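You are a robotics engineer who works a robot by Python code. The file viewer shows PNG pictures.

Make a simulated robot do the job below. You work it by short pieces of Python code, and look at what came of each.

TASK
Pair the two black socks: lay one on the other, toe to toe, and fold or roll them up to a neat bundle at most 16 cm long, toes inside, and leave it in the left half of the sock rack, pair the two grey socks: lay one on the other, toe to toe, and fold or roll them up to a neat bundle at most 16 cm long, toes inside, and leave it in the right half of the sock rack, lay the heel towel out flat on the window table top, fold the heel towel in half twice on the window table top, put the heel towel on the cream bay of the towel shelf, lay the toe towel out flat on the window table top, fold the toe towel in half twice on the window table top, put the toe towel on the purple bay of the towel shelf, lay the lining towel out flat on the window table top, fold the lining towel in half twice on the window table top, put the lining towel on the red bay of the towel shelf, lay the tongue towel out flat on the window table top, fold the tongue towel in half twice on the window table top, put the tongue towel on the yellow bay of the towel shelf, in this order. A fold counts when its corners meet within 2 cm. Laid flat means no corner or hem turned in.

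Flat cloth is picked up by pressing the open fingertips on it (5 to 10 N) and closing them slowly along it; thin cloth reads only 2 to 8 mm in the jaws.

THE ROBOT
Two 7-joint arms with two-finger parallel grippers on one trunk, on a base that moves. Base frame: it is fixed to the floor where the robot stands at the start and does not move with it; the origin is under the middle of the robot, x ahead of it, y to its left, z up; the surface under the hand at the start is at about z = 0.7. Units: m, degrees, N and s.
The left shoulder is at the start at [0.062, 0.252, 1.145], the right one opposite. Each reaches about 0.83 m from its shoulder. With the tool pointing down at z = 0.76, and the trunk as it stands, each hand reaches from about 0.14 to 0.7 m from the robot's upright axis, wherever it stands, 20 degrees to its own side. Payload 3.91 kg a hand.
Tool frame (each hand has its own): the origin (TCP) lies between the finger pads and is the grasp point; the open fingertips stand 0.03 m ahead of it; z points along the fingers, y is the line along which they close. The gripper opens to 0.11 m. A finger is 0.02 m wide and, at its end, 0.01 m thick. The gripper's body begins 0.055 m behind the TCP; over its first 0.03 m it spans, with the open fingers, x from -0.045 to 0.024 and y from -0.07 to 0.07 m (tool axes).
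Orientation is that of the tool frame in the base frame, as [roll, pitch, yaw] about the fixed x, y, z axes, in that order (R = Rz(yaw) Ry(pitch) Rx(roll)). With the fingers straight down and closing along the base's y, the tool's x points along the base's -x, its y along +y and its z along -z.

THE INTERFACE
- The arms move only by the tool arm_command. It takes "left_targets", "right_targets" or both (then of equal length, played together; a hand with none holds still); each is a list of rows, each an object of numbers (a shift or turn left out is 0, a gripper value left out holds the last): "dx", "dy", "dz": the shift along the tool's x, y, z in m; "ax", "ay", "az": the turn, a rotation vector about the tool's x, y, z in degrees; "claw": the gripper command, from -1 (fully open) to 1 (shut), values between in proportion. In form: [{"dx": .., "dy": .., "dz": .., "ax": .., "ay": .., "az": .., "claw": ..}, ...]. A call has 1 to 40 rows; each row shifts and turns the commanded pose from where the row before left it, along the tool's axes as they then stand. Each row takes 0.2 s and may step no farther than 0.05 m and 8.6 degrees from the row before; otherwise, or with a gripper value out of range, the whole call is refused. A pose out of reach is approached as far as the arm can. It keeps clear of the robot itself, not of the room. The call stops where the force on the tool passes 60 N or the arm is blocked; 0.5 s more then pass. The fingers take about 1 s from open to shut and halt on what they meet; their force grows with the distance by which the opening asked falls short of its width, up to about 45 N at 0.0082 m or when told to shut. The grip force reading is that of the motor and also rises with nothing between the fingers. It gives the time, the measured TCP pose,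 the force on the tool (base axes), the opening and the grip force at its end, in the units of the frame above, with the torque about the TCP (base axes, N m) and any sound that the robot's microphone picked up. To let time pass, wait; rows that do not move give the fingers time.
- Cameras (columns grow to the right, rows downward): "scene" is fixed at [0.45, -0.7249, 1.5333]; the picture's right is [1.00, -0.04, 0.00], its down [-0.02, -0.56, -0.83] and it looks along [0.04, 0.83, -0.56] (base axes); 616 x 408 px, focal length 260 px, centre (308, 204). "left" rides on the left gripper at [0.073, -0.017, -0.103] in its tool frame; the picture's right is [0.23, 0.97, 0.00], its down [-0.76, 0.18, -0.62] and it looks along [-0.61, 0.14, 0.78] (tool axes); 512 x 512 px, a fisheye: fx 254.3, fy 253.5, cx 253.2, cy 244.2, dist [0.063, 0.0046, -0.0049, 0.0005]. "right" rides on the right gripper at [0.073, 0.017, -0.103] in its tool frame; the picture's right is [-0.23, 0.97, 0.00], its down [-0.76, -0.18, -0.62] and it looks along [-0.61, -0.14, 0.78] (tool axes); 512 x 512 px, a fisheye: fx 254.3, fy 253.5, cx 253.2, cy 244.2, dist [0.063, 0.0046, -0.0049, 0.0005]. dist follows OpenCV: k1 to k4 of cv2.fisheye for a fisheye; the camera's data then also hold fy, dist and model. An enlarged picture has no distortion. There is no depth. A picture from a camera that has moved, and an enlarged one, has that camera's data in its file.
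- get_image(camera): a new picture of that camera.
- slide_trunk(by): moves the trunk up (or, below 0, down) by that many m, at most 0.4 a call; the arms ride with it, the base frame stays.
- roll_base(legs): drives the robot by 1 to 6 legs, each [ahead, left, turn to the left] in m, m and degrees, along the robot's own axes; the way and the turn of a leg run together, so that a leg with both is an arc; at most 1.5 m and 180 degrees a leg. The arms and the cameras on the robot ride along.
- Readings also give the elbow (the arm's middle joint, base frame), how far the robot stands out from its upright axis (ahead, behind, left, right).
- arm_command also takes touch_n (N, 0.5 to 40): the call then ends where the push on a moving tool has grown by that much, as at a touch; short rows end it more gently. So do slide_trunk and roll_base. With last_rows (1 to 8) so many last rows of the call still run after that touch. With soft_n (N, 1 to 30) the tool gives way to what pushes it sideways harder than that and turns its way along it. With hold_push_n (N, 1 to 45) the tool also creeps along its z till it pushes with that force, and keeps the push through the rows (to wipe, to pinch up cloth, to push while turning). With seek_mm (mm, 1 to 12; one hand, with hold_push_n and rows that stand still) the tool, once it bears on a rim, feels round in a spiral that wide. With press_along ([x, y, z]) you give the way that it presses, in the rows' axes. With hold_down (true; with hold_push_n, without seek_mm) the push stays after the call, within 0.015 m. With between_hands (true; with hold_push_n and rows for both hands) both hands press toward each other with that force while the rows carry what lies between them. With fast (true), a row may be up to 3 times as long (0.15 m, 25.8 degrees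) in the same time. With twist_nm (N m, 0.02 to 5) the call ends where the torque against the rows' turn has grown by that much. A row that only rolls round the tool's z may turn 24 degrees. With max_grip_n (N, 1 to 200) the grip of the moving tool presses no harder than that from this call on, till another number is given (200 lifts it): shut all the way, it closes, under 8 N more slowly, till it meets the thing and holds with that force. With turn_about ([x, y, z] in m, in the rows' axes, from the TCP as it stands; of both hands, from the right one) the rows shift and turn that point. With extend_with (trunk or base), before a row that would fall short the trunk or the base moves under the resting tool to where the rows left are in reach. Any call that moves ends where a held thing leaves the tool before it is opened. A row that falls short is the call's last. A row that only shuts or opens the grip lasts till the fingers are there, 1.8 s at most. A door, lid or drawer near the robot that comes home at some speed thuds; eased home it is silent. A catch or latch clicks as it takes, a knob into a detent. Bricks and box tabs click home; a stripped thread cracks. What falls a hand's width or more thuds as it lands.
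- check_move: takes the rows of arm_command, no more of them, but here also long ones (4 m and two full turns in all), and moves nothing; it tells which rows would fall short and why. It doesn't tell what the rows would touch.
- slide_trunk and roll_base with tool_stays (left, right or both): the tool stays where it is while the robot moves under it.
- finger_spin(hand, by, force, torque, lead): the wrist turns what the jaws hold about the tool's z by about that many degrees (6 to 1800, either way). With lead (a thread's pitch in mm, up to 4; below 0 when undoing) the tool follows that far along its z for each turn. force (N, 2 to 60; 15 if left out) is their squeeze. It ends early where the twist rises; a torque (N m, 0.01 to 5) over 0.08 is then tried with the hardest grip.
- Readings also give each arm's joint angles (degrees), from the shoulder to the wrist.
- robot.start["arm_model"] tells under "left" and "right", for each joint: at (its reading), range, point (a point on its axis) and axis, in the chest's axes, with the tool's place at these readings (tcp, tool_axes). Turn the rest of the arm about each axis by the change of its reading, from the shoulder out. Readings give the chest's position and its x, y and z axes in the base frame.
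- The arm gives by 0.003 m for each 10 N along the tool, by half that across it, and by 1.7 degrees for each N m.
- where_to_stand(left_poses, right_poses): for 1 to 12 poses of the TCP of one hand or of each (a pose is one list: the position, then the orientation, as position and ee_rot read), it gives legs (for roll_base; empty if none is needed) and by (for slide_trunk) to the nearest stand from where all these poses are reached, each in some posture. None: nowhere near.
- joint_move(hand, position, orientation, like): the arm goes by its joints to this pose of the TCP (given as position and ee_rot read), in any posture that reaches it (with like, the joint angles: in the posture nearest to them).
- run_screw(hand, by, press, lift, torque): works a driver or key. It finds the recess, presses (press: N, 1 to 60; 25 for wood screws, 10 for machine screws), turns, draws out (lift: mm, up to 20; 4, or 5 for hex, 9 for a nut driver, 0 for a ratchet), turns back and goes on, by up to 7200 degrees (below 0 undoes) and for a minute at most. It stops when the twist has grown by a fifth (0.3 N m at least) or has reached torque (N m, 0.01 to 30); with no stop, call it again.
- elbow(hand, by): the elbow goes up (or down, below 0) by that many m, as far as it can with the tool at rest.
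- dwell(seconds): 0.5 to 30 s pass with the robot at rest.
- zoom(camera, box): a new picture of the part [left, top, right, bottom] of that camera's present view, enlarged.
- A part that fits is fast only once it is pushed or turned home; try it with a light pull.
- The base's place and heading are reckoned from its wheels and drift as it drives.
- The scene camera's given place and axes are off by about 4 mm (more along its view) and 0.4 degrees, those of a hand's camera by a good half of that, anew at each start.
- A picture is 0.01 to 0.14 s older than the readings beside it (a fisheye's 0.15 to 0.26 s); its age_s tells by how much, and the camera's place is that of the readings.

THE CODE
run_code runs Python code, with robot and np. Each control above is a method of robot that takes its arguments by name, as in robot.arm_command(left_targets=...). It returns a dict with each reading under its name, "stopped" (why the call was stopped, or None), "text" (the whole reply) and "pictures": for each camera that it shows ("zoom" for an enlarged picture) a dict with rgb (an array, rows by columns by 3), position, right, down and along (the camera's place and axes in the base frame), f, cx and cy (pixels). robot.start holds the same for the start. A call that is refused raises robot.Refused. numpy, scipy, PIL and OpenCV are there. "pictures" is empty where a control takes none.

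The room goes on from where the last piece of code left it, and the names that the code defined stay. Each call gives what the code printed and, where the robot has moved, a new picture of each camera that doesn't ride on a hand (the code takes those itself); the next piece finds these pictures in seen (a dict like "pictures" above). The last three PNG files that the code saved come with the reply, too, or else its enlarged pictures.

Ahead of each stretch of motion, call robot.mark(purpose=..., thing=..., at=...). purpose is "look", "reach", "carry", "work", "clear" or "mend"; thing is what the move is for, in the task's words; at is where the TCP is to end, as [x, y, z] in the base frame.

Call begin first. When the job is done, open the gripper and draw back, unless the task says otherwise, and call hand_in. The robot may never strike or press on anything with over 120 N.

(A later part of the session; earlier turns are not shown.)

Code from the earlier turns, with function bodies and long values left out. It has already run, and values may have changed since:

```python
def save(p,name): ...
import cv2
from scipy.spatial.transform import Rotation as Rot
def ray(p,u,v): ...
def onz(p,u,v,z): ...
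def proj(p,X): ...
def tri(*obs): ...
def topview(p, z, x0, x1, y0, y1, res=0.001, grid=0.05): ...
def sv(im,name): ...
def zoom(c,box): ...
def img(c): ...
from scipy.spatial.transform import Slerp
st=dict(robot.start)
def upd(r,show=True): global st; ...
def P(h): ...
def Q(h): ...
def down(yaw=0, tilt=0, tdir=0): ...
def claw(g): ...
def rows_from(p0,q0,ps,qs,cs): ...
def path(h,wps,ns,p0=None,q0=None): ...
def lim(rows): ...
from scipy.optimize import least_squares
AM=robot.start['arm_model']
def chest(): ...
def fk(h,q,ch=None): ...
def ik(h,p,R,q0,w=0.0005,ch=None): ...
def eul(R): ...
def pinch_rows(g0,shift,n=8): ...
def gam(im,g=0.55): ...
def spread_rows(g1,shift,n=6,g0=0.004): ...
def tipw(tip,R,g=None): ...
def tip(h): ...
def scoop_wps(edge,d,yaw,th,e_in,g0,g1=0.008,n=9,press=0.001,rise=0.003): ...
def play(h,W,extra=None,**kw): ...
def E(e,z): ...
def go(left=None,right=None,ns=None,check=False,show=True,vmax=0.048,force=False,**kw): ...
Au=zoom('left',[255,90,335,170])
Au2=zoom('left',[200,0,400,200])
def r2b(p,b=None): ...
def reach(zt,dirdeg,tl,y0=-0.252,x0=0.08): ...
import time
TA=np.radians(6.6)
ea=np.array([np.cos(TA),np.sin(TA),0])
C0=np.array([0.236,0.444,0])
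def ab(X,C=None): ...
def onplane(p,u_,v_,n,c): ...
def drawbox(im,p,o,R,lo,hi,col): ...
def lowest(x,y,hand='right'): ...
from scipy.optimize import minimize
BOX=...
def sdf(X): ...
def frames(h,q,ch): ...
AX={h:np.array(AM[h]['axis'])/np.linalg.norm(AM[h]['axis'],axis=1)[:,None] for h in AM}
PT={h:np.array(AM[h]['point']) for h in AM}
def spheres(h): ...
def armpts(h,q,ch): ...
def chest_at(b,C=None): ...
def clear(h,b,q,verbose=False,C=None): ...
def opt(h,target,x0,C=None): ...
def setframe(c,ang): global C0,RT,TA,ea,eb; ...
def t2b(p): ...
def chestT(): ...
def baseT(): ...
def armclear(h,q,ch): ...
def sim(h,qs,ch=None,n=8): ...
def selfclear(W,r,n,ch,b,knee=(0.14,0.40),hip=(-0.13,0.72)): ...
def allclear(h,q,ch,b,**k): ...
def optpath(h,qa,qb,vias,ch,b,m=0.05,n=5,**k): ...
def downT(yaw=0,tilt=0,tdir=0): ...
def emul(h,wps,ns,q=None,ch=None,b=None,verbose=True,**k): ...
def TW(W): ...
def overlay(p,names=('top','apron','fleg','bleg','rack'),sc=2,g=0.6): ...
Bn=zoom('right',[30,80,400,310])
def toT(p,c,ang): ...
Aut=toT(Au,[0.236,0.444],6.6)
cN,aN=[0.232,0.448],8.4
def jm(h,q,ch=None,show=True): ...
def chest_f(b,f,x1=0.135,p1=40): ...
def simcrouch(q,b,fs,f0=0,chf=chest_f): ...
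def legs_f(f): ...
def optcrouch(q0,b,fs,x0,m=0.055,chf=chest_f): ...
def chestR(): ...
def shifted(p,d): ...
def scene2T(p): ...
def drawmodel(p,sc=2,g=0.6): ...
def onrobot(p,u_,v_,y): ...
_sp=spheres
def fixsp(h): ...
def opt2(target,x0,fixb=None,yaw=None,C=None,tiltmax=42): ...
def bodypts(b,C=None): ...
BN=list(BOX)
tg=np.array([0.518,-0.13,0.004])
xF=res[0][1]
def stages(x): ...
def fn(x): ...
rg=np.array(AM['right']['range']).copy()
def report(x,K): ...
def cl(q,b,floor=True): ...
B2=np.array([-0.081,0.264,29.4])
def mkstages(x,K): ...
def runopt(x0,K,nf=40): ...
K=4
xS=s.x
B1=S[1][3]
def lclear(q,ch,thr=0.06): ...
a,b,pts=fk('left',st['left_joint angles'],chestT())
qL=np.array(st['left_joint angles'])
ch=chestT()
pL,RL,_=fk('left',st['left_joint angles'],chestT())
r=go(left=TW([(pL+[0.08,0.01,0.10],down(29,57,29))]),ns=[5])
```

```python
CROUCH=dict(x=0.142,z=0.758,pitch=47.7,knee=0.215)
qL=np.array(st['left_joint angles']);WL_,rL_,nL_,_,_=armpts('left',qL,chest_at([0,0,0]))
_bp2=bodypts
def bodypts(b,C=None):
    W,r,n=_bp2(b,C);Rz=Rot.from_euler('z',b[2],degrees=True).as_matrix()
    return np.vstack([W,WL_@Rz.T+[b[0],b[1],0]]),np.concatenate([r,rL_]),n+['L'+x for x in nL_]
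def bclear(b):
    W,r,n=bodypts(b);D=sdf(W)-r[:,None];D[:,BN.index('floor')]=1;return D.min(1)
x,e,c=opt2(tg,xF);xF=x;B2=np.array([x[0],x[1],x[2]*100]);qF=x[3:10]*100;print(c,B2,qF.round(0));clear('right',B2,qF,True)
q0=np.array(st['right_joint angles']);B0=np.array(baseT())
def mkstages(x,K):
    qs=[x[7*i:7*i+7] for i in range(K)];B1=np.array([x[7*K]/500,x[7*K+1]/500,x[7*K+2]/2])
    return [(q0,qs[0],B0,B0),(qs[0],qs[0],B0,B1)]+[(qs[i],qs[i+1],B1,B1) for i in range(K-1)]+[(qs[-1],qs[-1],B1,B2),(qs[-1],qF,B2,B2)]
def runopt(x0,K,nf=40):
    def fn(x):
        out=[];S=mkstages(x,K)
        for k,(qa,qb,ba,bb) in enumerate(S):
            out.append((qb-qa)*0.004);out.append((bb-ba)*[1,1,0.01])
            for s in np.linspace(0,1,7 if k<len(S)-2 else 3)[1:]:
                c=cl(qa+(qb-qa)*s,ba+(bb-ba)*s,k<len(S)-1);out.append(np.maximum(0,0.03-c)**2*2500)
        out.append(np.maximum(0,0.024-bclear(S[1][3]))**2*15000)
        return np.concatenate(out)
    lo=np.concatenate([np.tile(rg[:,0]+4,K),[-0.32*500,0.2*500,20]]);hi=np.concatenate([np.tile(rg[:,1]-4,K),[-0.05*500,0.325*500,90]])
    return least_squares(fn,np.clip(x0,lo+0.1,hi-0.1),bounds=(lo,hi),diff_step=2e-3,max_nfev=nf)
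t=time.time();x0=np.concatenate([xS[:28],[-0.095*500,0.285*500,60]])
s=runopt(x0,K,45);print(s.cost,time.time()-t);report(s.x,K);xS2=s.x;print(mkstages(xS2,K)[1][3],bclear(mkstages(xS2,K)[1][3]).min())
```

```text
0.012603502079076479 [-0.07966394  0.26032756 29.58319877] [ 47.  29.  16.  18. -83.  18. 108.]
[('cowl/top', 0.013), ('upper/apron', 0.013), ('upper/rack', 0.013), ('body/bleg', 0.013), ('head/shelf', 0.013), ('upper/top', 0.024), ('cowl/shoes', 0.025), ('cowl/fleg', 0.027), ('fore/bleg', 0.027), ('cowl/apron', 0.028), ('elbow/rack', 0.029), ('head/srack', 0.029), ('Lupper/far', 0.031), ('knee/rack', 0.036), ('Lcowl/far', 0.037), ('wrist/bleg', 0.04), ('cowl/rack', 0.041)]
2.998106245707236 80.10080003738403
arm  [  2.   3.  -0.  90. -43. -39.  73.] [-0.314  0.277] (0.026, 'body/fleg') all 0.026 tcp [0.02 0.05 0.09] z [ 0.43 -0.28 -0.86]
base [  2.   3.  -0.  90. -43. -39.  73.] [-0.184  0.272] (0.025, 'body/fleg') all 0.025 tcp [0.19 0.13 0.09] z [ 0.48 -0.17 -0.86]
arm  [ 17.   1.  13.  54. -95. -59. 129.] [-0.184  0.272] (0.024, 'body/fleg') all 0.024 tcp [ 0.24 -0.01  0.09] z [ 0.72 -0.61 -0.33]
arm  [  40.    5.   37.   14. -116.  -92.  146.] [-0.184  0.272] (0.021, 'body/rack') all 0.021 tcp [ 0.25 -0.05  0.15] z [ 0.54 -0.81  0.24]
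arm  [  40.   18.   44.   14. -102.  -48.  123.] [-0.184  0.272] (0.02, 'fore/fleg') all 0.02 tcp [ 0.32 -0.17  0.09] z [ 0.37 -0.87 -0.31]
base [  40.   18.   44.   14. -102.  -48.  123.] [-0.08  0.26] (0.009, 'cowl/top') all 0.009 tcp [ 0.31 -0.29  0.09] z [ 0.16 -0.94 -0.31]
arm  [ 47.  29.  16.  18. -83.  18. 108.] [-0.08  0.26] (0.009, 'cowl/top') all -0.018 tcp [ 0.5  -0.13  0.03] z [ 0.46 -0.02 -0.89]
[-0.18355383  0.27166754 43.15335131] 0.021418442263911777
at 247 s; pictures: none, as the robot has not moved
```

```python
def fixsp(h):
    J,X,r,n=_sp(h);r=r.copy();X=X.copy();p=PT[h];x1=AX[h][1];z1=np.cross(x1,[0,1,0]);ua=(p[2]-p[1])
    # open side of the bracket faces the arm
    sgn=np.sign(z1@ua)
    for i,x in enumerate(n):
        if x=='upper': r[i]=0.048
        if x=='fore' and r[i]>0.055: r[i]=0.061
        if x=='cowl':
            r[i]=0.014;d=(X[i]-p[1])@z1*sgn
            if d>0.05: X[i]-=z1*sgn*0.028
            X[i][1]-=np.sign(X[i][1])*(0.005 if abs(X[i][1])>0.3 else 0)
    return J,X,r,n
SP={h:fixsp(h) for h in AM}
def opt3(target,x0,head):
    h='right';rg_=np.array(AM[h]['range'])
    def un(x): return [x[0],x[1],head],x[3:10]*100
    def cons(x):
        b,q=un(x);D,tc,Rt=clear(h,b,q);return D.min(1)-x[10]
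    def eq(x):
        b,q=un(x);W,r,n,tc,Rt=armpts(h,q,chest_at(b));return np.array(list(tc+0.03*Rt[:,2]-target)+[0.1*Rt[2,1]])
    bd=[(-1,1),(-1,1),(-2,2)]+[((a+3)/100,(b-3)/100) for a,b in rg_]+[(-0.2,0.1)];bd[6]=(0.14,1.4)
    s=minimize(lambda x:-x[10],x0,method='SLSQP',constraints=[dict(type='ineq',fun=cons),dict(type='eq',fun=eq)],bounds=bd,options=dict(maxiter=150));return s.x
FH={}
for head in(26,30,34,38,42,46):
    x=opt3(tg,xF,head);FH[head]=x;print(head,x[10].round(3),x[:2].round(3),(x[3:10]*100).round(0));clear('right',[x[0],x[1],head],x[3:10]*100,True)
```

```text
26 0.013 [-0.083  0.267] [  55.   26.   41.   14. -118.   23.  111.]
[('cowl/top', 0.013), ('upper/apron', 0.013), ('upper/rack', 0.013), ('body/bleg', 0.013), ('head/shelf', 0.013), ('fore/bleg', 0.021), ('upper/top', 0.024), ('elbow/rack', 0.024), ('cowl/fleg', 0.026), ('head/srack', 0.029), ('Lupper/far', 0.03), ('cowl/apron', 0.033), ('Lcowl/far', 0.036), ('wrist/bleg', 0.04), ('knee/rack', 0.041), ('cowl/shoes', 0.048)]
30 0.014 [-0.08   0.255] [ 47.  27.  29.  19. -94.  21. 107.]
[('cowl/top', 0.014), ('upper/apron', 0.014), ('upper/rack', 0.014), ('body/bleg', 0.014), ('head/shelf', 0.014), ('upper/top', 0.025), ('elbow/rack', 0.026), ('fore/bleg', 0.029), ('head/srack', 0.03), ('cowl/shoes', 0.031), ('Lupper/far', 0.033), ('knee/rack', 0.036), ('cowl/fleg', 0.038), ('cowl/apron', 0.04), ('wrist/bleg', 0.042), ('Lcowl/far', 0.042)]
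34 0.014 [-0.08   0.239] [ 41.  26.  30.  24. -90.  20. 107.]
[('cowl/top', 0.014), ('upper/apron', 0.014), ('upper/rack', 0.014), ('body/bleg', 0.014), ('head/shelf', 0.019), ('cowl/shoes', 0.02), ('upper/top', 0.025), ('elbow/rack', 0.029), ('fore/bleg', 0.032), ('head/srack', 0.034), ('knee/rack', 0.035), ('Lupper/far', 0.04), ('wrist/bleg', 0.042), ('cowl/apron', 0.043), ('cowl/fleg', 0.049)]
38 0.013 [-0.088  0.221] [ 39.  26.  32.  23. -88.  19. 108.]
[('cowl/top', 0.013), ('upper/apron', 0.013), ('upper/rack', 0.013), ('body/bleg', 0.013), ('cowl/shoes', 0.015), ('upper/top', 0.025), ('elbow/rack', 0.03), ('fore/bleg', 0.031), ('head/shelf', 0.034), ('wrist/bleg', 0.041), ('cowl/apron', 0.044), ('knee/rack', 0.044), ('head/srack', 0.047)]
42 0.013 [-0.098  0.202] [ 38.  27.  32.  21. -87.  19. 111.]
[('cowl/shoes', 0.013), ('cowl/top', 0.013), ('upper/apron', 0.013), ('upper/rack', 0.013), ('body/bleg', 0.013), ('upper/top', 0.025), ('fore/bleg', 0.028), ('elbow/rack', 0.03), ('wrist/bleg', 0.041), ('cowl/apron', 0.044)]
46 0.013 [-0.106  0.182] [ 37.  27.  34.  20. -86.  18. 113.]
[('cowl/shoes', 0.013), ('cowl/top', 0.013), ('upper/apron', 0.013), ('upper/rack', 0.013), ('body/bleg', 0.013), ('upper/top', 0.025), ('fore/bleg', 0.026), ('elbow/rack', 0.03), ('wrist/bleg', 0.04), ('chest/top', 0.041), ('cowl/apron', 0.044)]
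at 247 s; pictures: none, as the robot has not moved
```

```python
xF=FH[42];B2=np.array([xF[0],xF[1],42.]);qF=xF[3:10]*100
def mkstages(x,K):
    qs=[x[7*i:7*i+7] for i in range(K)];B1=np.array([x[7*K]/500,x[7*K+1]/500,42.])
    return [(q0,qs[0],B0,B0),(qs[0],qs[0],B0,B1)]+[(qs[i],qs[i+1],B1,B1) for i in range(K-1)]+[(qs[-1],qs[-1],B1,B2),(qs[-1],qF,B2,B2)]
t=time.time();x0=xS2.copy();x0[-3:]=[-0.165*500,0.262*500,84]
s=runopt(x0,K,45);print(s.cost,time.time()-t);report(s.x,K);xS3=s.x;print(mkstages(xS3,K)[1][3],bclear(mkstages(xS3,K)[1][3]).min())
```

```text
3.4218694601410027 53.72199201583862
arm  [-12.  -0.   4. 121. -14. -59.  52.] [-0.314  0.277] (0.031, 'body/fleg') all 0.026 tcp [-0.03  0.07  0.19] z [ 0.18 -0.21 -0.96]
base [-12.  -0.   4. 121. -14. -59.  52.] [-0.157  0.273] (0.029, 'fore/fleg') all 0.026 tcp [0.17 0.13 0.19] z [ 0.22 -0.17 -0.96]
arm  [ 17.   0.  10.  67. -42. -74.  85.] [-0.157  0.273] (0.018, 'elbow/fleg') all 0.017 tcp [0.18 0.01 0.07] z [ 0.04 -0.8  -0.59]
arm  [  40.    4.   59.   14. -129.  -81.  137.] [-0.157  0.273] (0.022, 'elbow/fleg') all 0.019 tcp [ 0.24 -0.09  0.13] z [ 0.41 -0.91  0.11]
arm  [  35.   20.   31.   23. -110.  -36.  124.] [-0.157  0.273] (0.018, 'fore/fleg') all 0.018 tcp [ 0.42 -0.15  0.09] z [ 0.66 -0.64 -0.39]
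base [  35.   20.   31.   23. -110.  -36.  124.] [-0.098  0.202] (0.014, 'cowl/shoes') all 0.014 tcp [ 0.48 -0.22  0.09] z [ 0.66 -0.64 -0.39]
arm  [ 38.  27.  32.  21. -87.  19. 111.] [-0.098  0.202] (0.013, 'cowl/shoes') all -0.017 tcp [ 0.5  -0.13  0.03] z [ 0.47 -0.02 -0.88]
[-0.15729366  0.27334702 42.        ] 0.01922396222120505
at 247 s; pictures: none, as the robot has not moved
```

```python
def legto(b0,b1):
    th=np.radians(b1[2]-b0[2]);d=Rot.from_euler('z',-(b0[2]+np.degrees(th)/2),degrees=True).apply([b1[0]-b0[0],b1[1]-b0[1],0])
    k=1 if abs(th)<1e-6 else (th/2)/np.sin(th/2);return [float(d[0]*k),float(d[1]*k),float(b1[2]-b0[2])]
def arc(b0,leg,s):
    th=np.radians(leg[2]*s);k=1 if abs(th)<1e-6 else np.sin(th/2)/(th/2);d=Rot.from_euler('z',b0[2]+np.degrees(th)/2,degrees=True).apply([leg[0]*s*k,leg[1]*s*k,0])
    return np.array([b0[0]+d[0],b0[1]+d[1],b0[2]+leg[2]*s])
def chkdrive(q,b0,leg):
    for s_ in np.linspace(0,1,9):
        b_=arc(b0,leg,s_);W,r_,n=bodypts(b_);bc=bclear(b_);print(b_.round(3),armclear('right',q,chest_at(b_))[:2],n[bc.argmin()],bc.min().round(3))
S=mkstages(xS3,K);B1=np.array([-0.159,0.269,42.]);qA=S[0][1]
chkdrive(qA,B0,legto(B0,B1))
r=jm('right',qA)
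print(armclear('right',st['right_joint angles'],chestT())[:2],chestR())
```

```text
[-0.314  0.277 29.6  ] (0.073, 'cowl/top') Lcowl 0.021
[-0.295  0.274 31.15 ] (0.056, 'body/fleg') Lcowl 0.022
[-0.275  0.272 32.7  ] (0.037, 'body/fleg') Lcowl 0.023
[-0.256  0.27  34.25 ] (0.027, 'body/fleg') Lcowl 0.023
[-0.237  0.269 35.8  ] (0.032, 'body/fleg') Lcowl 0.024
[-0.217  0.268 37.35 ] (0.04, 'body/fleg') Lcowl 0.024
[-0.198  0.268 38.9  ] (0.034, 'upper/top') Lcowl 0.024
[-0.178  0.268 40.45 ] (0.032, 'upper/top') Lcowl 0.024
[-0.159  0.269 42.   ] (0.026, 'fore/fleg') Lcowl 0.024
t 248.0 stopped: None
  left [0.1791, 1.1858, 0.996] [-179.9, 56.9, -142.5] F [0.3, -0.3, 0.0] gap 0.0501 gf 0.1 q [169.7, 42.1, -57.6, 108.1, -103.3, 109.0, -121.8] el [-0.1036, 1.2647, 0.8975]
  right [0.1994, 0.5098, 0.1944] [-170.8, 13.4, 172.4] F [0.2, 0.1, -0.2] gap 0.0454 gf 0.1 q [-11.9, -1.5, 4.9, 120.8, -14.6, -58.3, 50.2] el [-0.0575, 0.4125, 0.5513]
(0.071, 'cowl/top') (array([ 0.144, -0.002,  0.76 ]), array([-0. , 47.6, -0.1]))
at 248 s; pictures: scene
```

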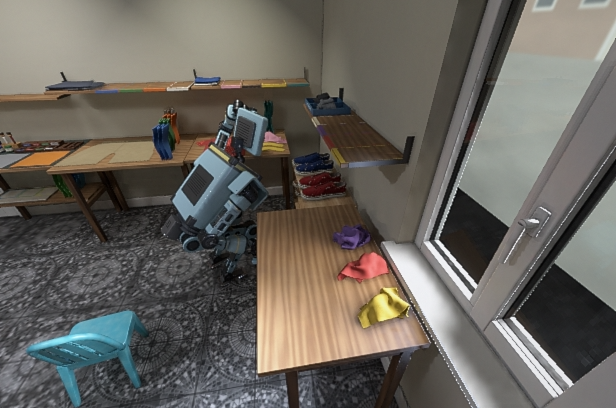

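```python
robot.mark(purpose='reach',thing='heel towel',at=[float(x) for x in t2b([0.503,-0.13,0.031])])
leg=legto(np.array(baseT()),B1);print(leg)
r=upd(robot.roll_base(legs=[leg],touch_n=8));print(np.round(baseT(),4),chestR())
R=img('right');L=img('left');sv(overlay(R)[:700],'a.png');sv(overlay(L,names=('far','shoes','shoes2','shelf','rack'))[:700],'b.png');sv(drawmodel(zoom('scene',[205,120,315,260])),'c.png')
```

```text
[0.12123925145940281, -0.09695411110893723, 12.399999999999999]
t 251.9 stopped: None
  left [0.2116, 1.2537, 0.9959] [-180.0, 57.0, -129.7] F [-0.4, 0.0, -0.5] gap 0.0501 gf 0.1 q [169.7, 42.1, -57.6, 108.1, -103.3, 109.0, -121.8] el [-0.0811, 1.2644, 0.8982]
  right [0.3833, 0.5983, 0.1958] [-170.9, 13.6, -174.6] F [0.2, -0.8, 0.6] gap 0.0454 gf 0.1 q [-11.9, -1.5, 5.0, 120.9, -14.5, -58.3, 50.1] el [0.1566, 0.4453, 0.5477]
[-0.1573  0.2704 42.4   ] (array([ 0.14 , -0.001,  0.761]), array([ 0. , 47.6,  0. ]))
at 252 s; pictures: scene, a.png, b.png, c.png
```

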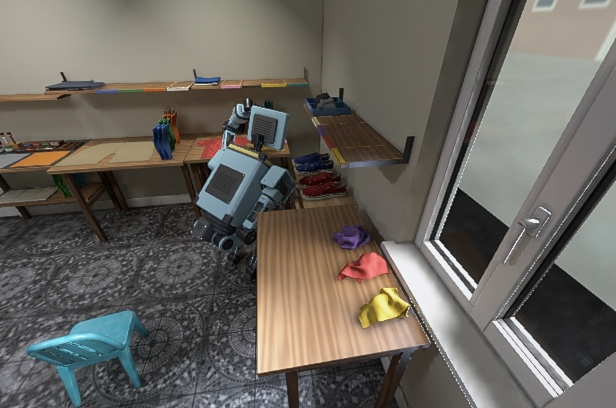

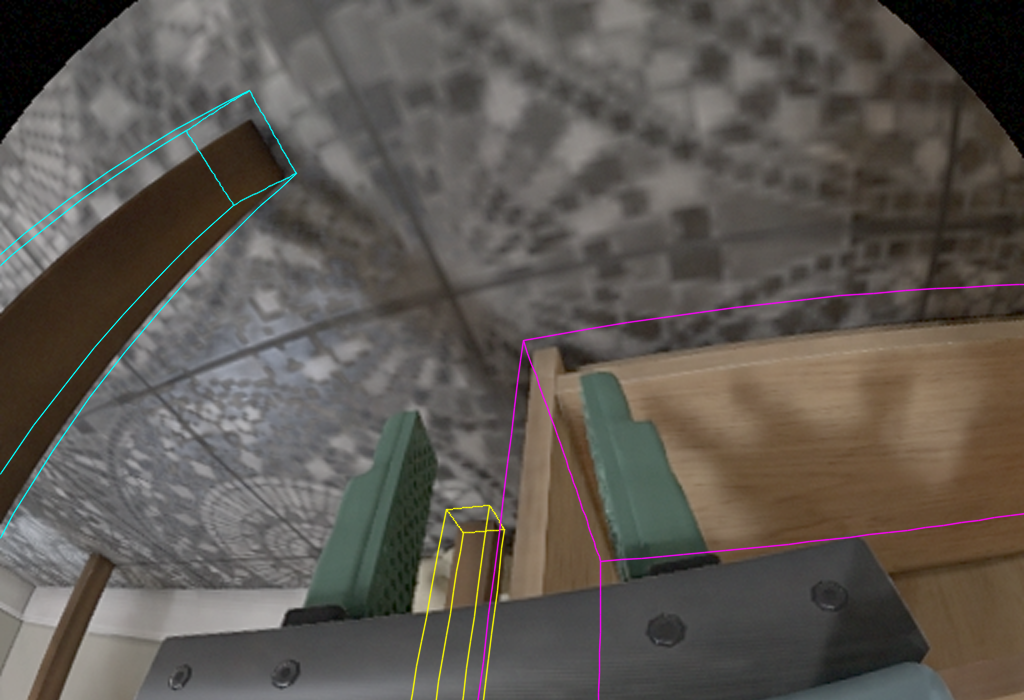

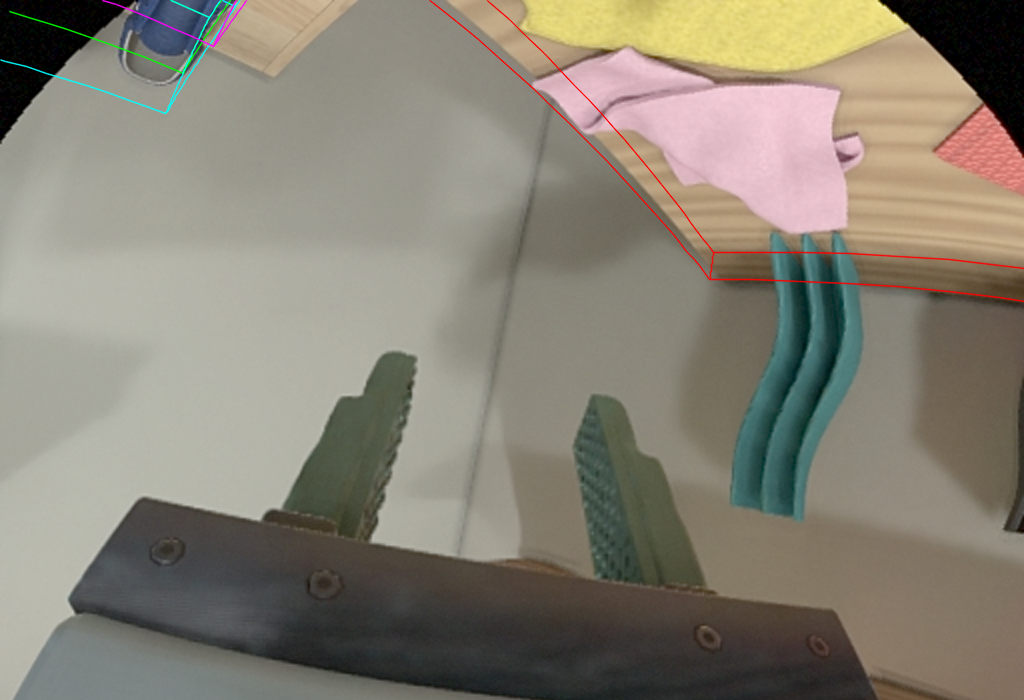

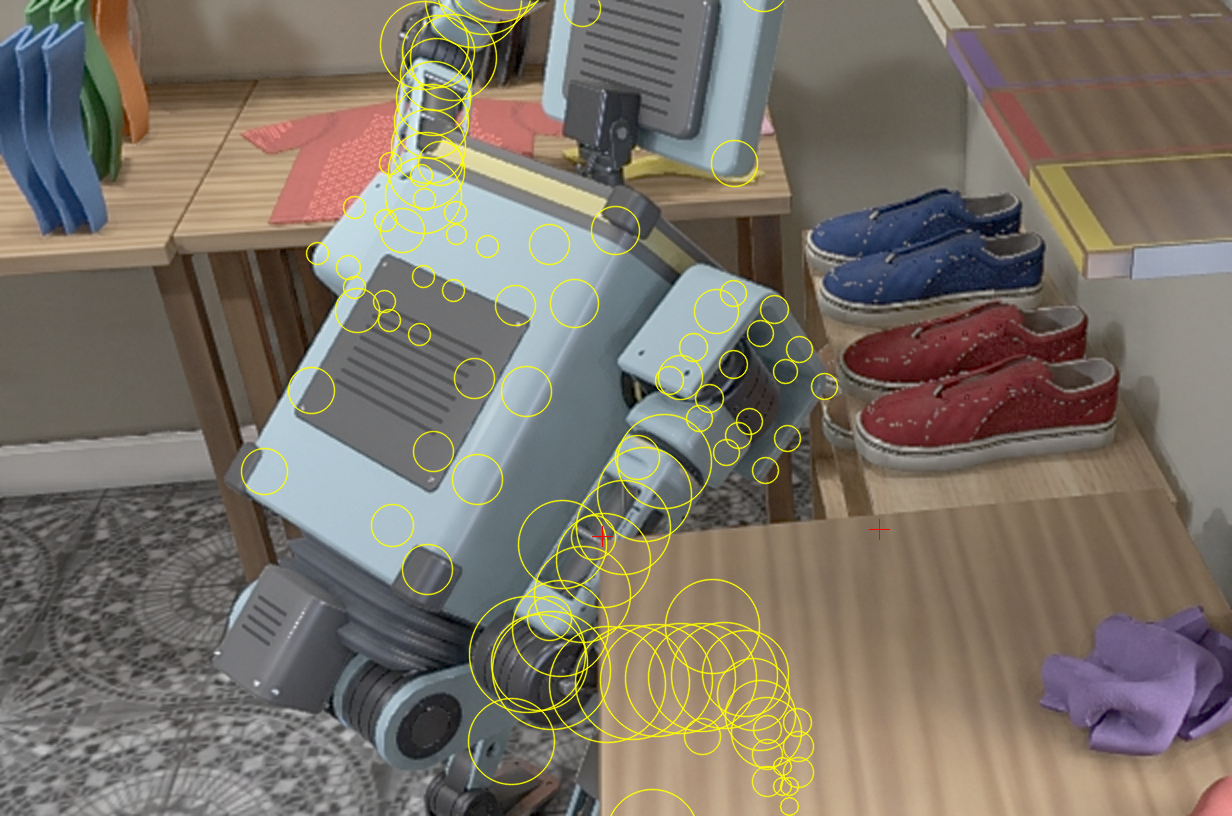

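```python
Rz1=zoom('right',[110,30,330,300])
def floorT(p,c=None,ang=None,box=(0.02,0.42,-0.2,0.2),res=0.0007):
    q=toT(p,C0 if c is None else c,np.degrees(TA) if ang is None else ang);return gam(topview(q,0.0,*box,res=res,grid=0.05),0.6)
sv(np.hstack([floorT(Bn,cN,aN),floorT(Rz1)]),'a.png')
sv(floorT(Au2,[0.236,0.444],6.6),'b.png')
```

```text
at 252 s; pictures: a.png, b.png
```

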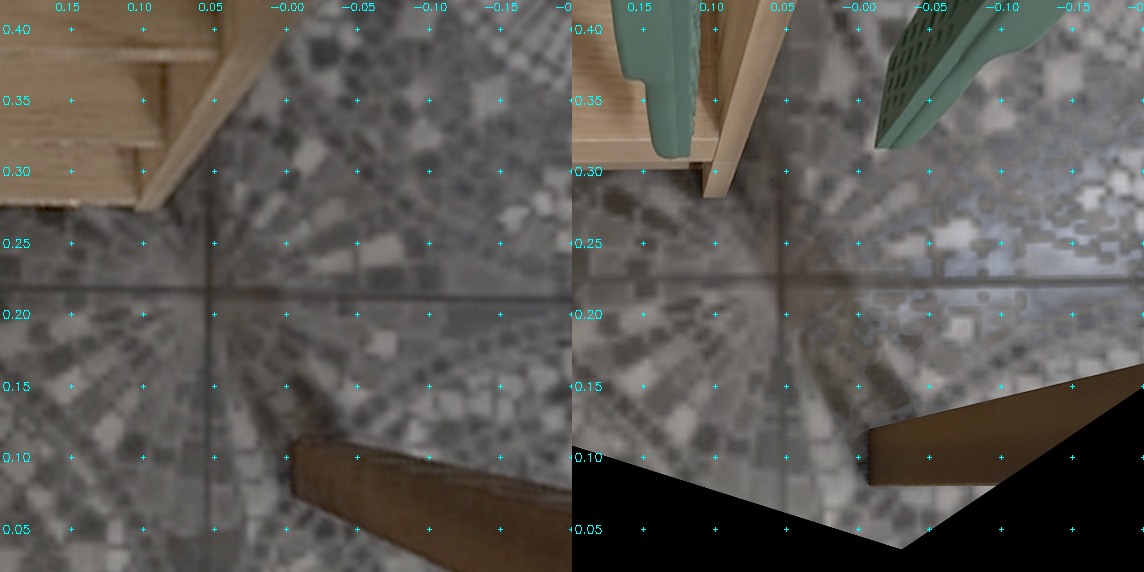

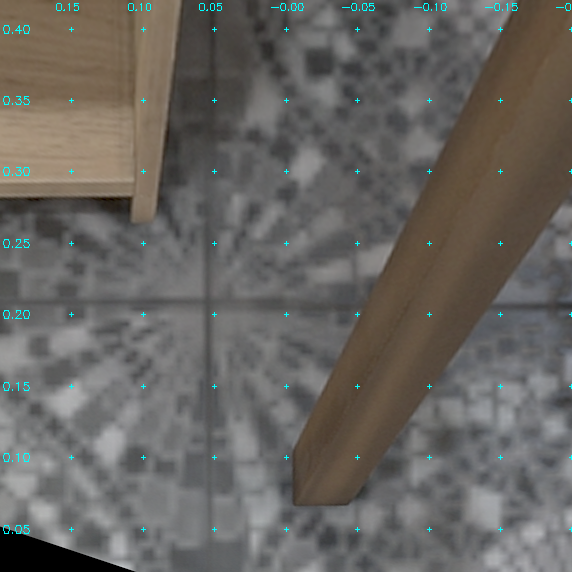

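```python
setframe((C0+0.005*ea)[:2],8.4)
BOX['fleg']=([0.073,-0.05,0],[0.118,-0.006,0.67]);BOX['rack']=([0.274,0.09,0],[0.58,0.76,0.617]);BOX['bleg']=([0.456,-0.048,0],[0.502,-0.004,0.67])
BL=np.array([b[0] for b in BOX.values()]);BH=np.array([b[1] for b in BOX.values()])
CROUCH=dict(x=0.141,z=0.760,pitch=47.6,knee=0.215)
q0=np.array(st['right_joint angles']);B1=np.array(baseT());B2[2]=B1[2]
def mk2(x,K):
    qs=[q0]+[x[7*i:7*i+7] for i in range(K)]
    return [(qs[i],qs[i+1],B1,B1) for i in range(K)]+[(qs[-1],qs[-1],B1,B2),(qs[-1],qF,B2,B2)]
def runopt2(x0,K,nf=40):
    def fn(x):
        out=[];S=mk2(x,K)
        for k,(qa,qb,ba,bb) in enumerate(S):
            out.append((qb-qa)*0.003)
            for s in np.linspace(0,1,7 if k<len(S)-2 else 4)[1:]:
                c=cl(qa+(qb-qa)*s,ba+(bb-ba)*s,k<len(S)-1);out.append(np.maximum(0,0.034-c)**2*2500)
        return np.concatenate(out)
    lo=np.tile(rg[:,0]+6,K);hi=np.tile(rg[:,1]-6,K)
    return least_squares(fn,np.clip(x0,lo+0.1,hi-0.1),bounds=(lo,hi),diff_step=2e-3,max_nfev=nf)
def report2(S):
    for qa,qb,ba,bb in S:
        cs=[armclear('right',qa+(qb-qa)*t,chest_at(ba+(bb-ba)*t))[:2] for t in np.linspace(0.05,1,20)];a=armclear('right',qb,chest_at(bb))
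        print('arm ' if (ba==bb).all() else 'base',qb.round(0),bb.round(3),min(cs),'all',round(min(cl(qa+(qb-qa)*t,ba+(bb-ba)*t).min() for t in np.linspace(0.05,1,20)),3),'tcp',a[2].round(2),'z',a[3][:,2].round(2))
s=runopt2(xS3[7:28],3,50);xT=s.x;print(s.cost);report2(mk2(xT,3))
```

```text
9.603102666904853
arm  [ 33.   2.  19.  30. -87. -76. 106.] [-0.162  0.27  42.4  ] (0.022, 'elbow/fleg') all 0.02 tcp [ 0.25 -0.05  0.09] z [ 0.43 -0.9  -0.13]
arm  [  42.   10.   87.   16. -133.  -67.  137.] [-0.162  0.27  42.4  ] (0.025, 'cam/fleg') all 0.025 tcp [ 0.22 -0.18  0.13] z [ 0.05 -1.   -0.02]
arm  [ 34.  20.  25.  26. -92. -45. 123.] [-0.162  0.27  42.4  ] (0.022, 'fore/fleg') all 0.022 tcp [ 0.4  -0.16  0.1 ] z [ 0.58 -0.75 -0.32]
base [ 34.  20.  25.  26. -92. -45. 123.] [-0.098  0.202 42.4  ] (0.014, 'cowl/shoes') all 0.014 tcp [ 0.46 -0.22  0.1 ] z [ 0.58 -0.75 -0.32]
arm  [ 38.  27.  32.  21. -87.  19. 111.] [-0.098  0.202 42.4  ] (0.006, 'body/bleg') all -0.014 tcp [ 0.51 -0.13  0.03] z [ 0.47 -0.01 -0.88]
at 252 s; pictures: none, as the robot has not moved
```

```python
s2=runopt2(np.concatenate([xT[:7],xT[14:21]]),2,50);print(s2.cost);report2(mk2(s2.x,2))
```

```text
10.67407968491266
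arm  [ 38.   3.  17.  17. -90. -77. 108.] [-0.162  0.27  42.4  ] (0.022, 'body/fleg') all 0.02 tcp [ 0.24 -0.04  0.08] z [ 0.47 -0.88 -0.12]
arm  [  35.   21.   16.   18. -114.  -53.  117.] [-0.162  0.27  42.4  ] (0.017, 'fore/fleg') all 0.017 tcp [ 0.42 -0.12  0.12] z [ 0.82 -0.54 -0.19]
base [  35.   21.   16.   18. -114.  -53.  117.] [-0.098  0.202 42.4  ] (0.014, 'cowl/shoes') all 0.014 tcp [ 0.49 -0.19  0.12] z [ 0.82 -0.54 -0.19]
arm  [ 38.  27.  32.  21. -87.  19. 111.] [-0.098  0.202 42.4  ] (0.006, 'body/bleg') all -0.017 tcp [ 0.51 -0.13  0.03] z [ 0.47 -0.01 -0.88]
at 252 s; pictures: none, as the robot has not moved
```

```python
def jstep(q,show=False):
    qa=np.array(st['right_joint angles']);ch=chestT();q=np.array(q,float)
    pre=min(armclear('right',qa+(q-qa)*t,ch)[:2] for t in np.linspace(0.1,1,10))
    p,R_,_=fk('right',q)
    r=jm('right',q,show=show)
    qn=np.array(st['right_joint angles']);a=armclear('right',qn,chestT())
    print('planned',pre,'| now',qn,'dq',(qn-q).round(1),a[:2],'tcpT',ab(P('right')),'err',(P('right')-p).round(4),'F',st['right_force'],r['stopped'],st['clock'])
    return r
r=jstep(q0+(xT[:7]-q0)*0.5)
R=img('right');sv(overlay(R)[:700],'a.png')
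```

```text
planned (0.024, 'fore/fleg') | now [ 10.2   0.2  12.4  76.  -50.9 -67.2  78.1] dq [-0.2 -0.2  0.3  0.3 -0.2 -0.   0. ] (0.025, 'fore/fleg') tcpT [ 0.207 -0.024  0.101] err [-0.     -0.0001  0.0009] F [0.6, -0.2, -0.1] None 253.9
at 254 s; pictures: scene, a.png
```

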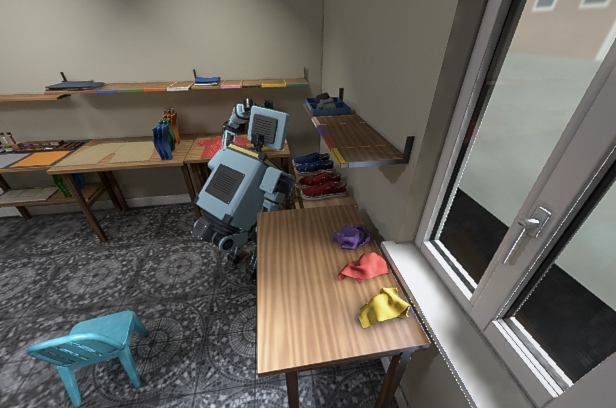

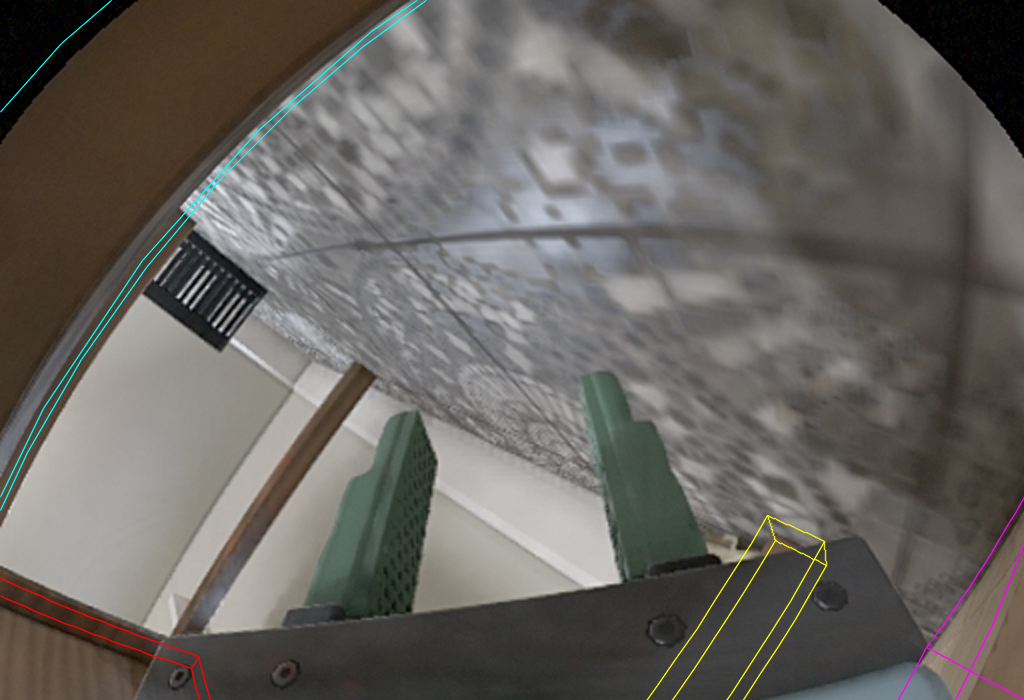

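```python
for q in(xT[:7],xT[7:14],xT[14:21]):
    r=jstep(q)
    if r['stopped'] or np.abs(np.array(st['right_joint angles'])-q).max()>8: break
R=img('right');sv(overlay(R)[:700],'a.png');print(chestR(),np.round(baseT(),4))
```

```text
planned (0.021, 'elbow/fleg') | now [ 31.7   2.9  16.1  31.8 -83.7 -76.8 105.8] dq [-0.9  0.6 -3.2  1.3  3.2 -0.8 -0.3] (0.026, 'cam/fleg') tcpT [ 0.246 -0.049  0.094] err [-0.0003 -0.0001  0.0001] F [0.8, -0.1, -0.4] None 256.0
planned (0.025, 'cam/fleg') | now [  41.3    8.8   79.8   18.  -125.2  -67.3  135.5] dq [-1.1 -0.9 -6.7  2.   7.6 -0.2 -1.4] (0.026, 'fore/fleg') tcpT [ 0.223 -0.178  0.132] err [-0.0011 -0.0002 -0.0002] F [-0.3, 0.0, -0.1] None 258.8
planned (0.022, 'fore/fleg') | now [ 33.8  18.8  27.8  27.  -94.  -44.  121.7] dq [-0.3 -0.8  2.7  1.3 -2.   0.7 -1.1] (0.019, 'elbow/fleg') tcpT [ 0.4   -0.158  0.104] err [-0.0009 -0.0004 -0.0004] F [0.0, 0.5, 0.0] None 261.2
(array([ 0.14 , -0.001,  0.761]), array([-0. , 47.6,  0. ])) [-0.1622  0.2704 42.4   ]
at 261 s; pictures: scene, a.png
```

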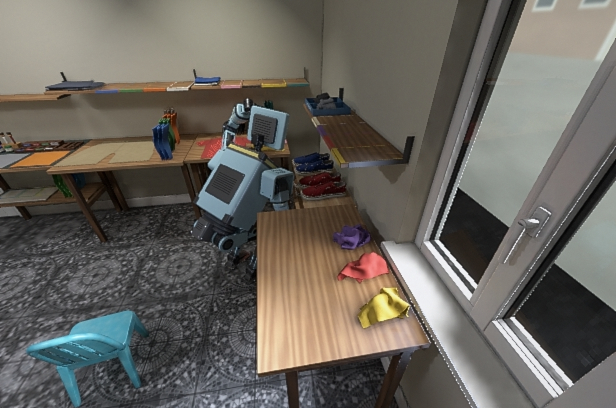

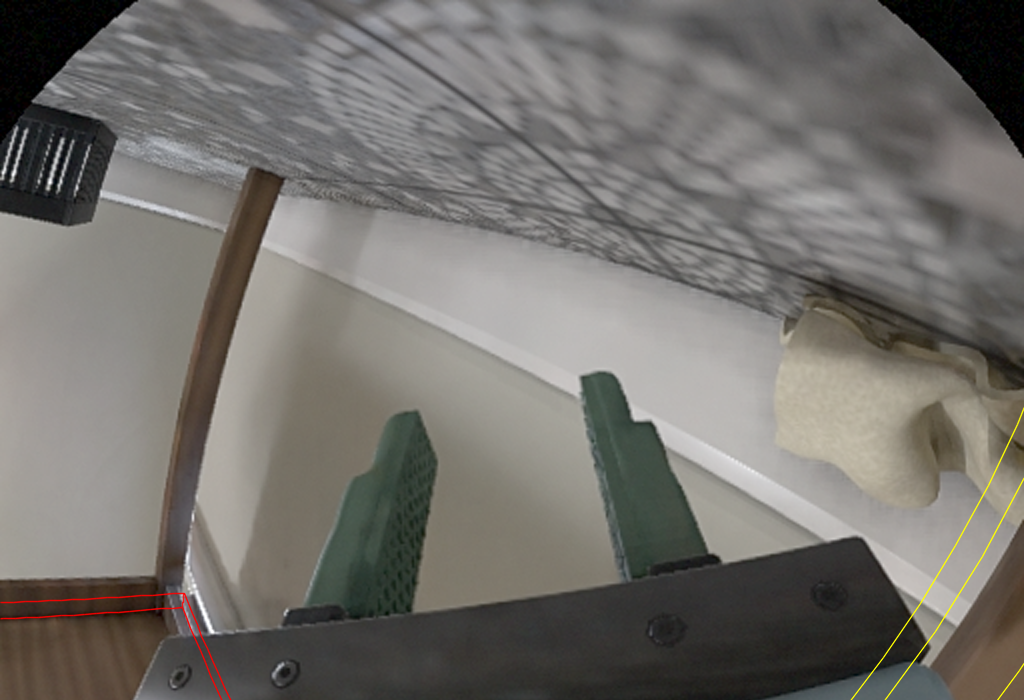

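```python
Bt=zoom('right',[370,120,512,300]);sv(gam(Bt['rgb'],0.7),'a.png');Btt=toT(Bt,C0,8.4);print(Btt['position'],Aut['position'])
im=gam(Au['rgb'],0.7);sv(cv2.resize(im[150:400,70:380],None,fx=3,fy=3,interpolation=cv2.INTER_CUBIC),'b.png')
```

```text
[ 0.30270628 -0.08142416  0.0744    ] [-0.20417241  0.1451288   0.7736    ]
at 261 s; pictures: a.png, b.png
```

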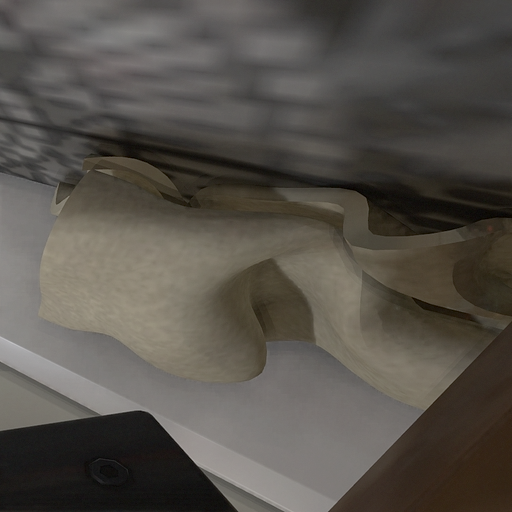

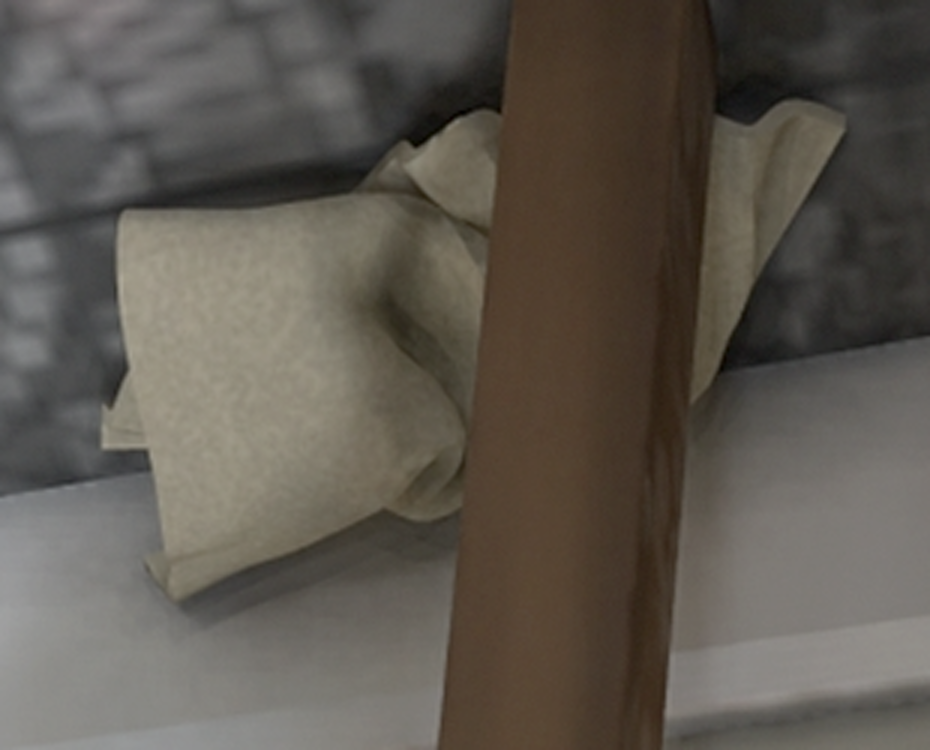

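```python
print(baseT(), B1, B2, np.round(qF,1), tg)
print(BN); print(np.round(BL,3)); print(np.round(BH,3))
```

```text
[np.float64(-0.16219080444427308), np.float64(0.2703632759791209), np.float64(42.4)] [-0.16228973  0.27037788 42.4       ] [-0.0983264   0.20236259 42.4       ] [ 38.2  26.5  32.3  21.5 -86.8  18.5 110.7] [ 0.518 -0.13   0.004]
['top', 'apron', 'fleg', 'bleg', 'rack', 'shoes', 'wall', 'far', 'floor', 'shelf', 'srack', 'shoes2']
[[ 0.    -0.8    0.668]
 [ 0.1   -0.035  0.612]
 [ 0.073 -0.05   0.   ]
 [ 0.456 -0.048  0.   ]
 [ 0.274  0.09   0.   ]
 [ 0.285  0.135  0.6  ]
 [ 0.59  -1.     0.   ]
 [-1.4    0.707  0.69 ]
 [-3.    -3.    -1.   ]
 [ 0.345 -0.335  1.095]
 [ 0.35   0.29   1.12 ]
 [ 0.36   0.135  0.6  ]]
[[ 0.55   0.004  0.7  ]
 [ 0.46  -0.011  0.67 ]
 [ 0.118 -0.006  0.67 ]
 [ 0.502 -0.004  0.67 ]
 [ 0.58   0.76   0.617]
 [ 0.56   0.74   0.675]
 [ 0.9    1.5    2.   ]
 [ 0.252  1.3    0.728]
 [ 3.     3.     0.   ]
 [ 0.62   0.61   1.12 ]
 [ 0.58   0.6    1.2  ]
 [ 0.56   0.74   0.725]]
at 261 s; pictures: none, as the robot has not moved
```

```python
p=img('right'); sv(overlay(p,names=('bleg','wall','rack','fleg')),'a.png')
print(Btt['position'],Aut['position'], Btt['f'], Aut['f'])
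sv(gam(Bt['rgb'],0.6),'b.png'); sv(gam(Au['rgb'],0.6),'c.png')
```

```text
[ 0.30270628 -0.08142416  0.0744    ] [-0.20417241  0.1451288   0.7736    ] 464.7 1283.3
at 261 s; pictures: a.png, b.png, c.png
```

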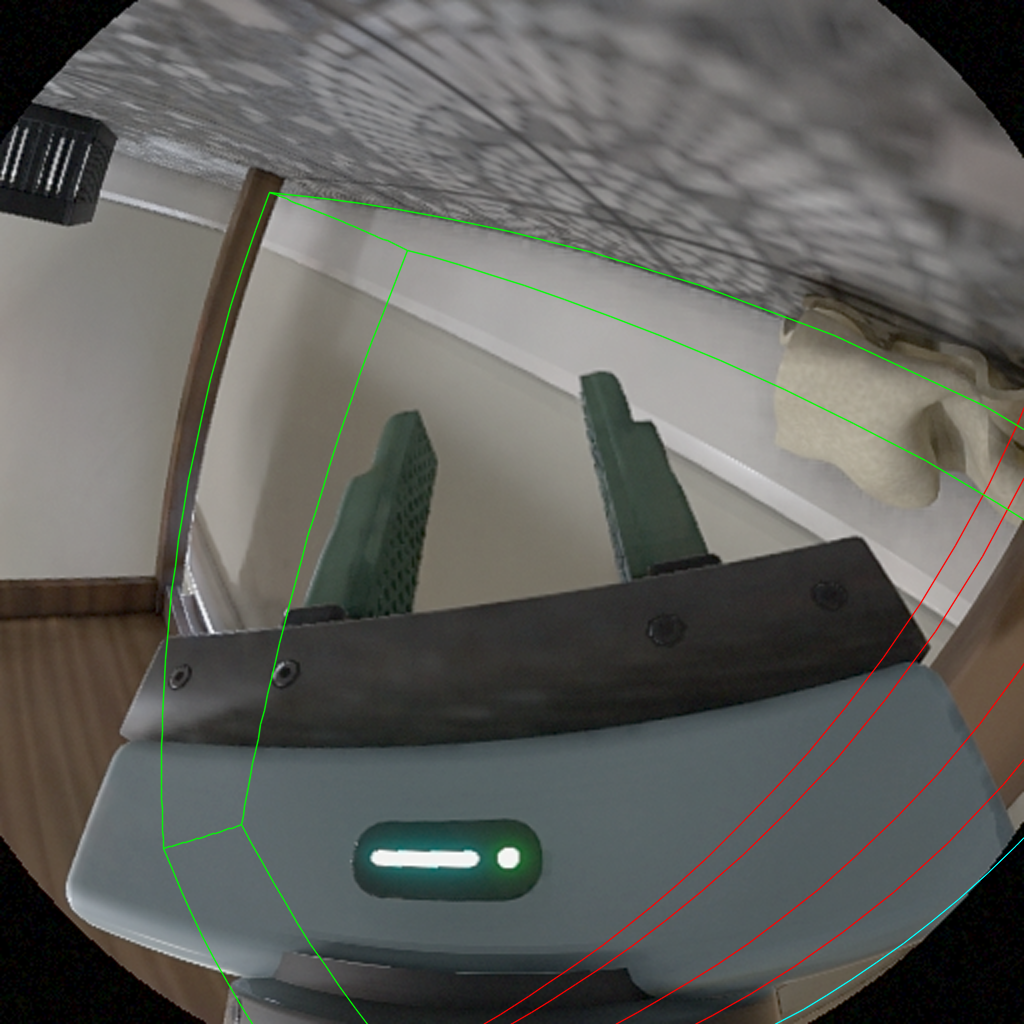

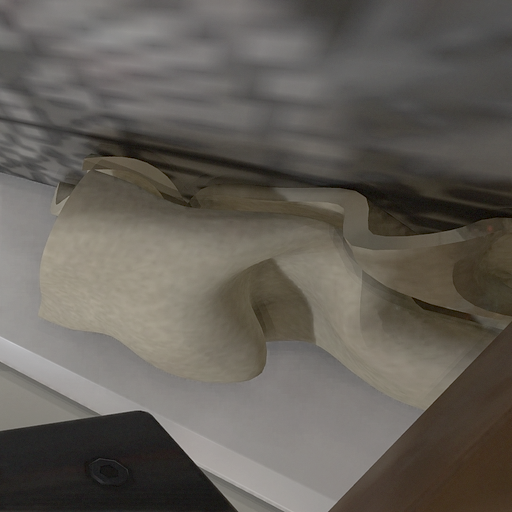

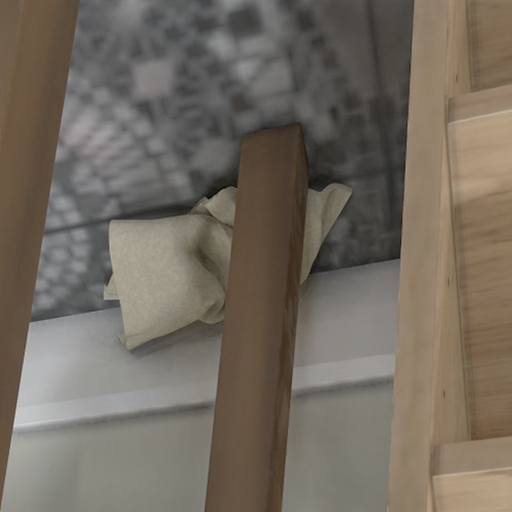

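```python
for a,b in [((110,221),(88,162)),((128,350),(40,317)),((205,322),(250,381)),((105,298),(54,213)),((190,213),(320,225)),((222,188),(480,228))]:
    print(a,b,tri((Aut,*a),(Btt,*b)))
for uv in [(88,162),(130,160),(195,200),(250,187),(350,192),(505,222)]:
    print(uv,onz(Btt,*uv,0.005))
for uv in [(110,221),(150,218),(190,213),(222,188),(243,133),(301,124)]:
    print(uv,onz(Aut,*uv,0.0),onz(Aut,*uv,0.02))
for uv in [(330,511),(511,320)]:
    o,d=ray(Btt,*uv); print('leg edge', o+d*(0.502-o[0])/d[0])
print(st['right_force'])
```

```text
(110, 221) (88, 162) (array([ 0.4882, -0.1369,  0.0189]), [0.0046, 0.0046])
(128, 350) (40, 317) (array([ 0.5637, -0.1393,  0.0692]), [0.0045, 0.0045])
(205, 322) (250, 381) (array([ 0.5458, -0.0692,  0.0649]), [0.0117, 0.0117])
(105, 298) (54, 213) (array([ 0.5549, -0.1584,  0.0236]), [0.0063, 0.0063])
(190, 213) (320, 225) (array([ 0.4878, -0.077 ,  0.0232]), [0.005, 0.005])
(222, 188) (480, 228) (array([ 0.4758, -0.0537,  0.0194]), [0.0032, 0.0032])
(88, 162) [ 0.5326386  -0.14430493  0.005     ]
(130, 160) [ 0.51981732 -0.12796207  0.005     ]
(195, 200) [ 0.54819301 -0.10570171  0.005     ]
(250, 187) [ 0.5207275  -0.09179871  0.005     ]
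(350, 192) [ 0.50744166 -0.07070734  0.005     ]
(505, 222) [ 0.50651211 -0.04280577  0.005     ]
(110, 221) [ 5.05285785e-01 -1.48804995e-01  1.11022302e-16] [ 0.48694405 -0.14120588  0.02      ]
(150, 218) [ 5.09557680e-01 -1.18936598e-01  1.11022302e-16] [ 0.49110551 -0.11210967  0.02      ]
(190, 213) [ 0.51199444 -0.08910663  0.        ] [ 0.49347927 -0.0830509   0.02      ]
(222, 188) [ 0.49579452 -0.06186832  0.        ] [ 0.47769817 -0.05651679  0.02      ]
(243, 133) [ 0.45483843 -0.0388204   0.        ] [ 0.43780093 -0.03406474  0.02      ]
(301, 124) [ 4.57414283e-01 -7.06514803e-06  0.00000000e+00] [0.44031018 0.00374515 0.02      ]
leg edge [ 0.502      -0.03177772  0.08630494]
leg edge [ 0.502      -0.0315833   0.02723643]
[0.0, 0.5, 0.0]
at 261 s; pictures: none, as the robot has not moved
```

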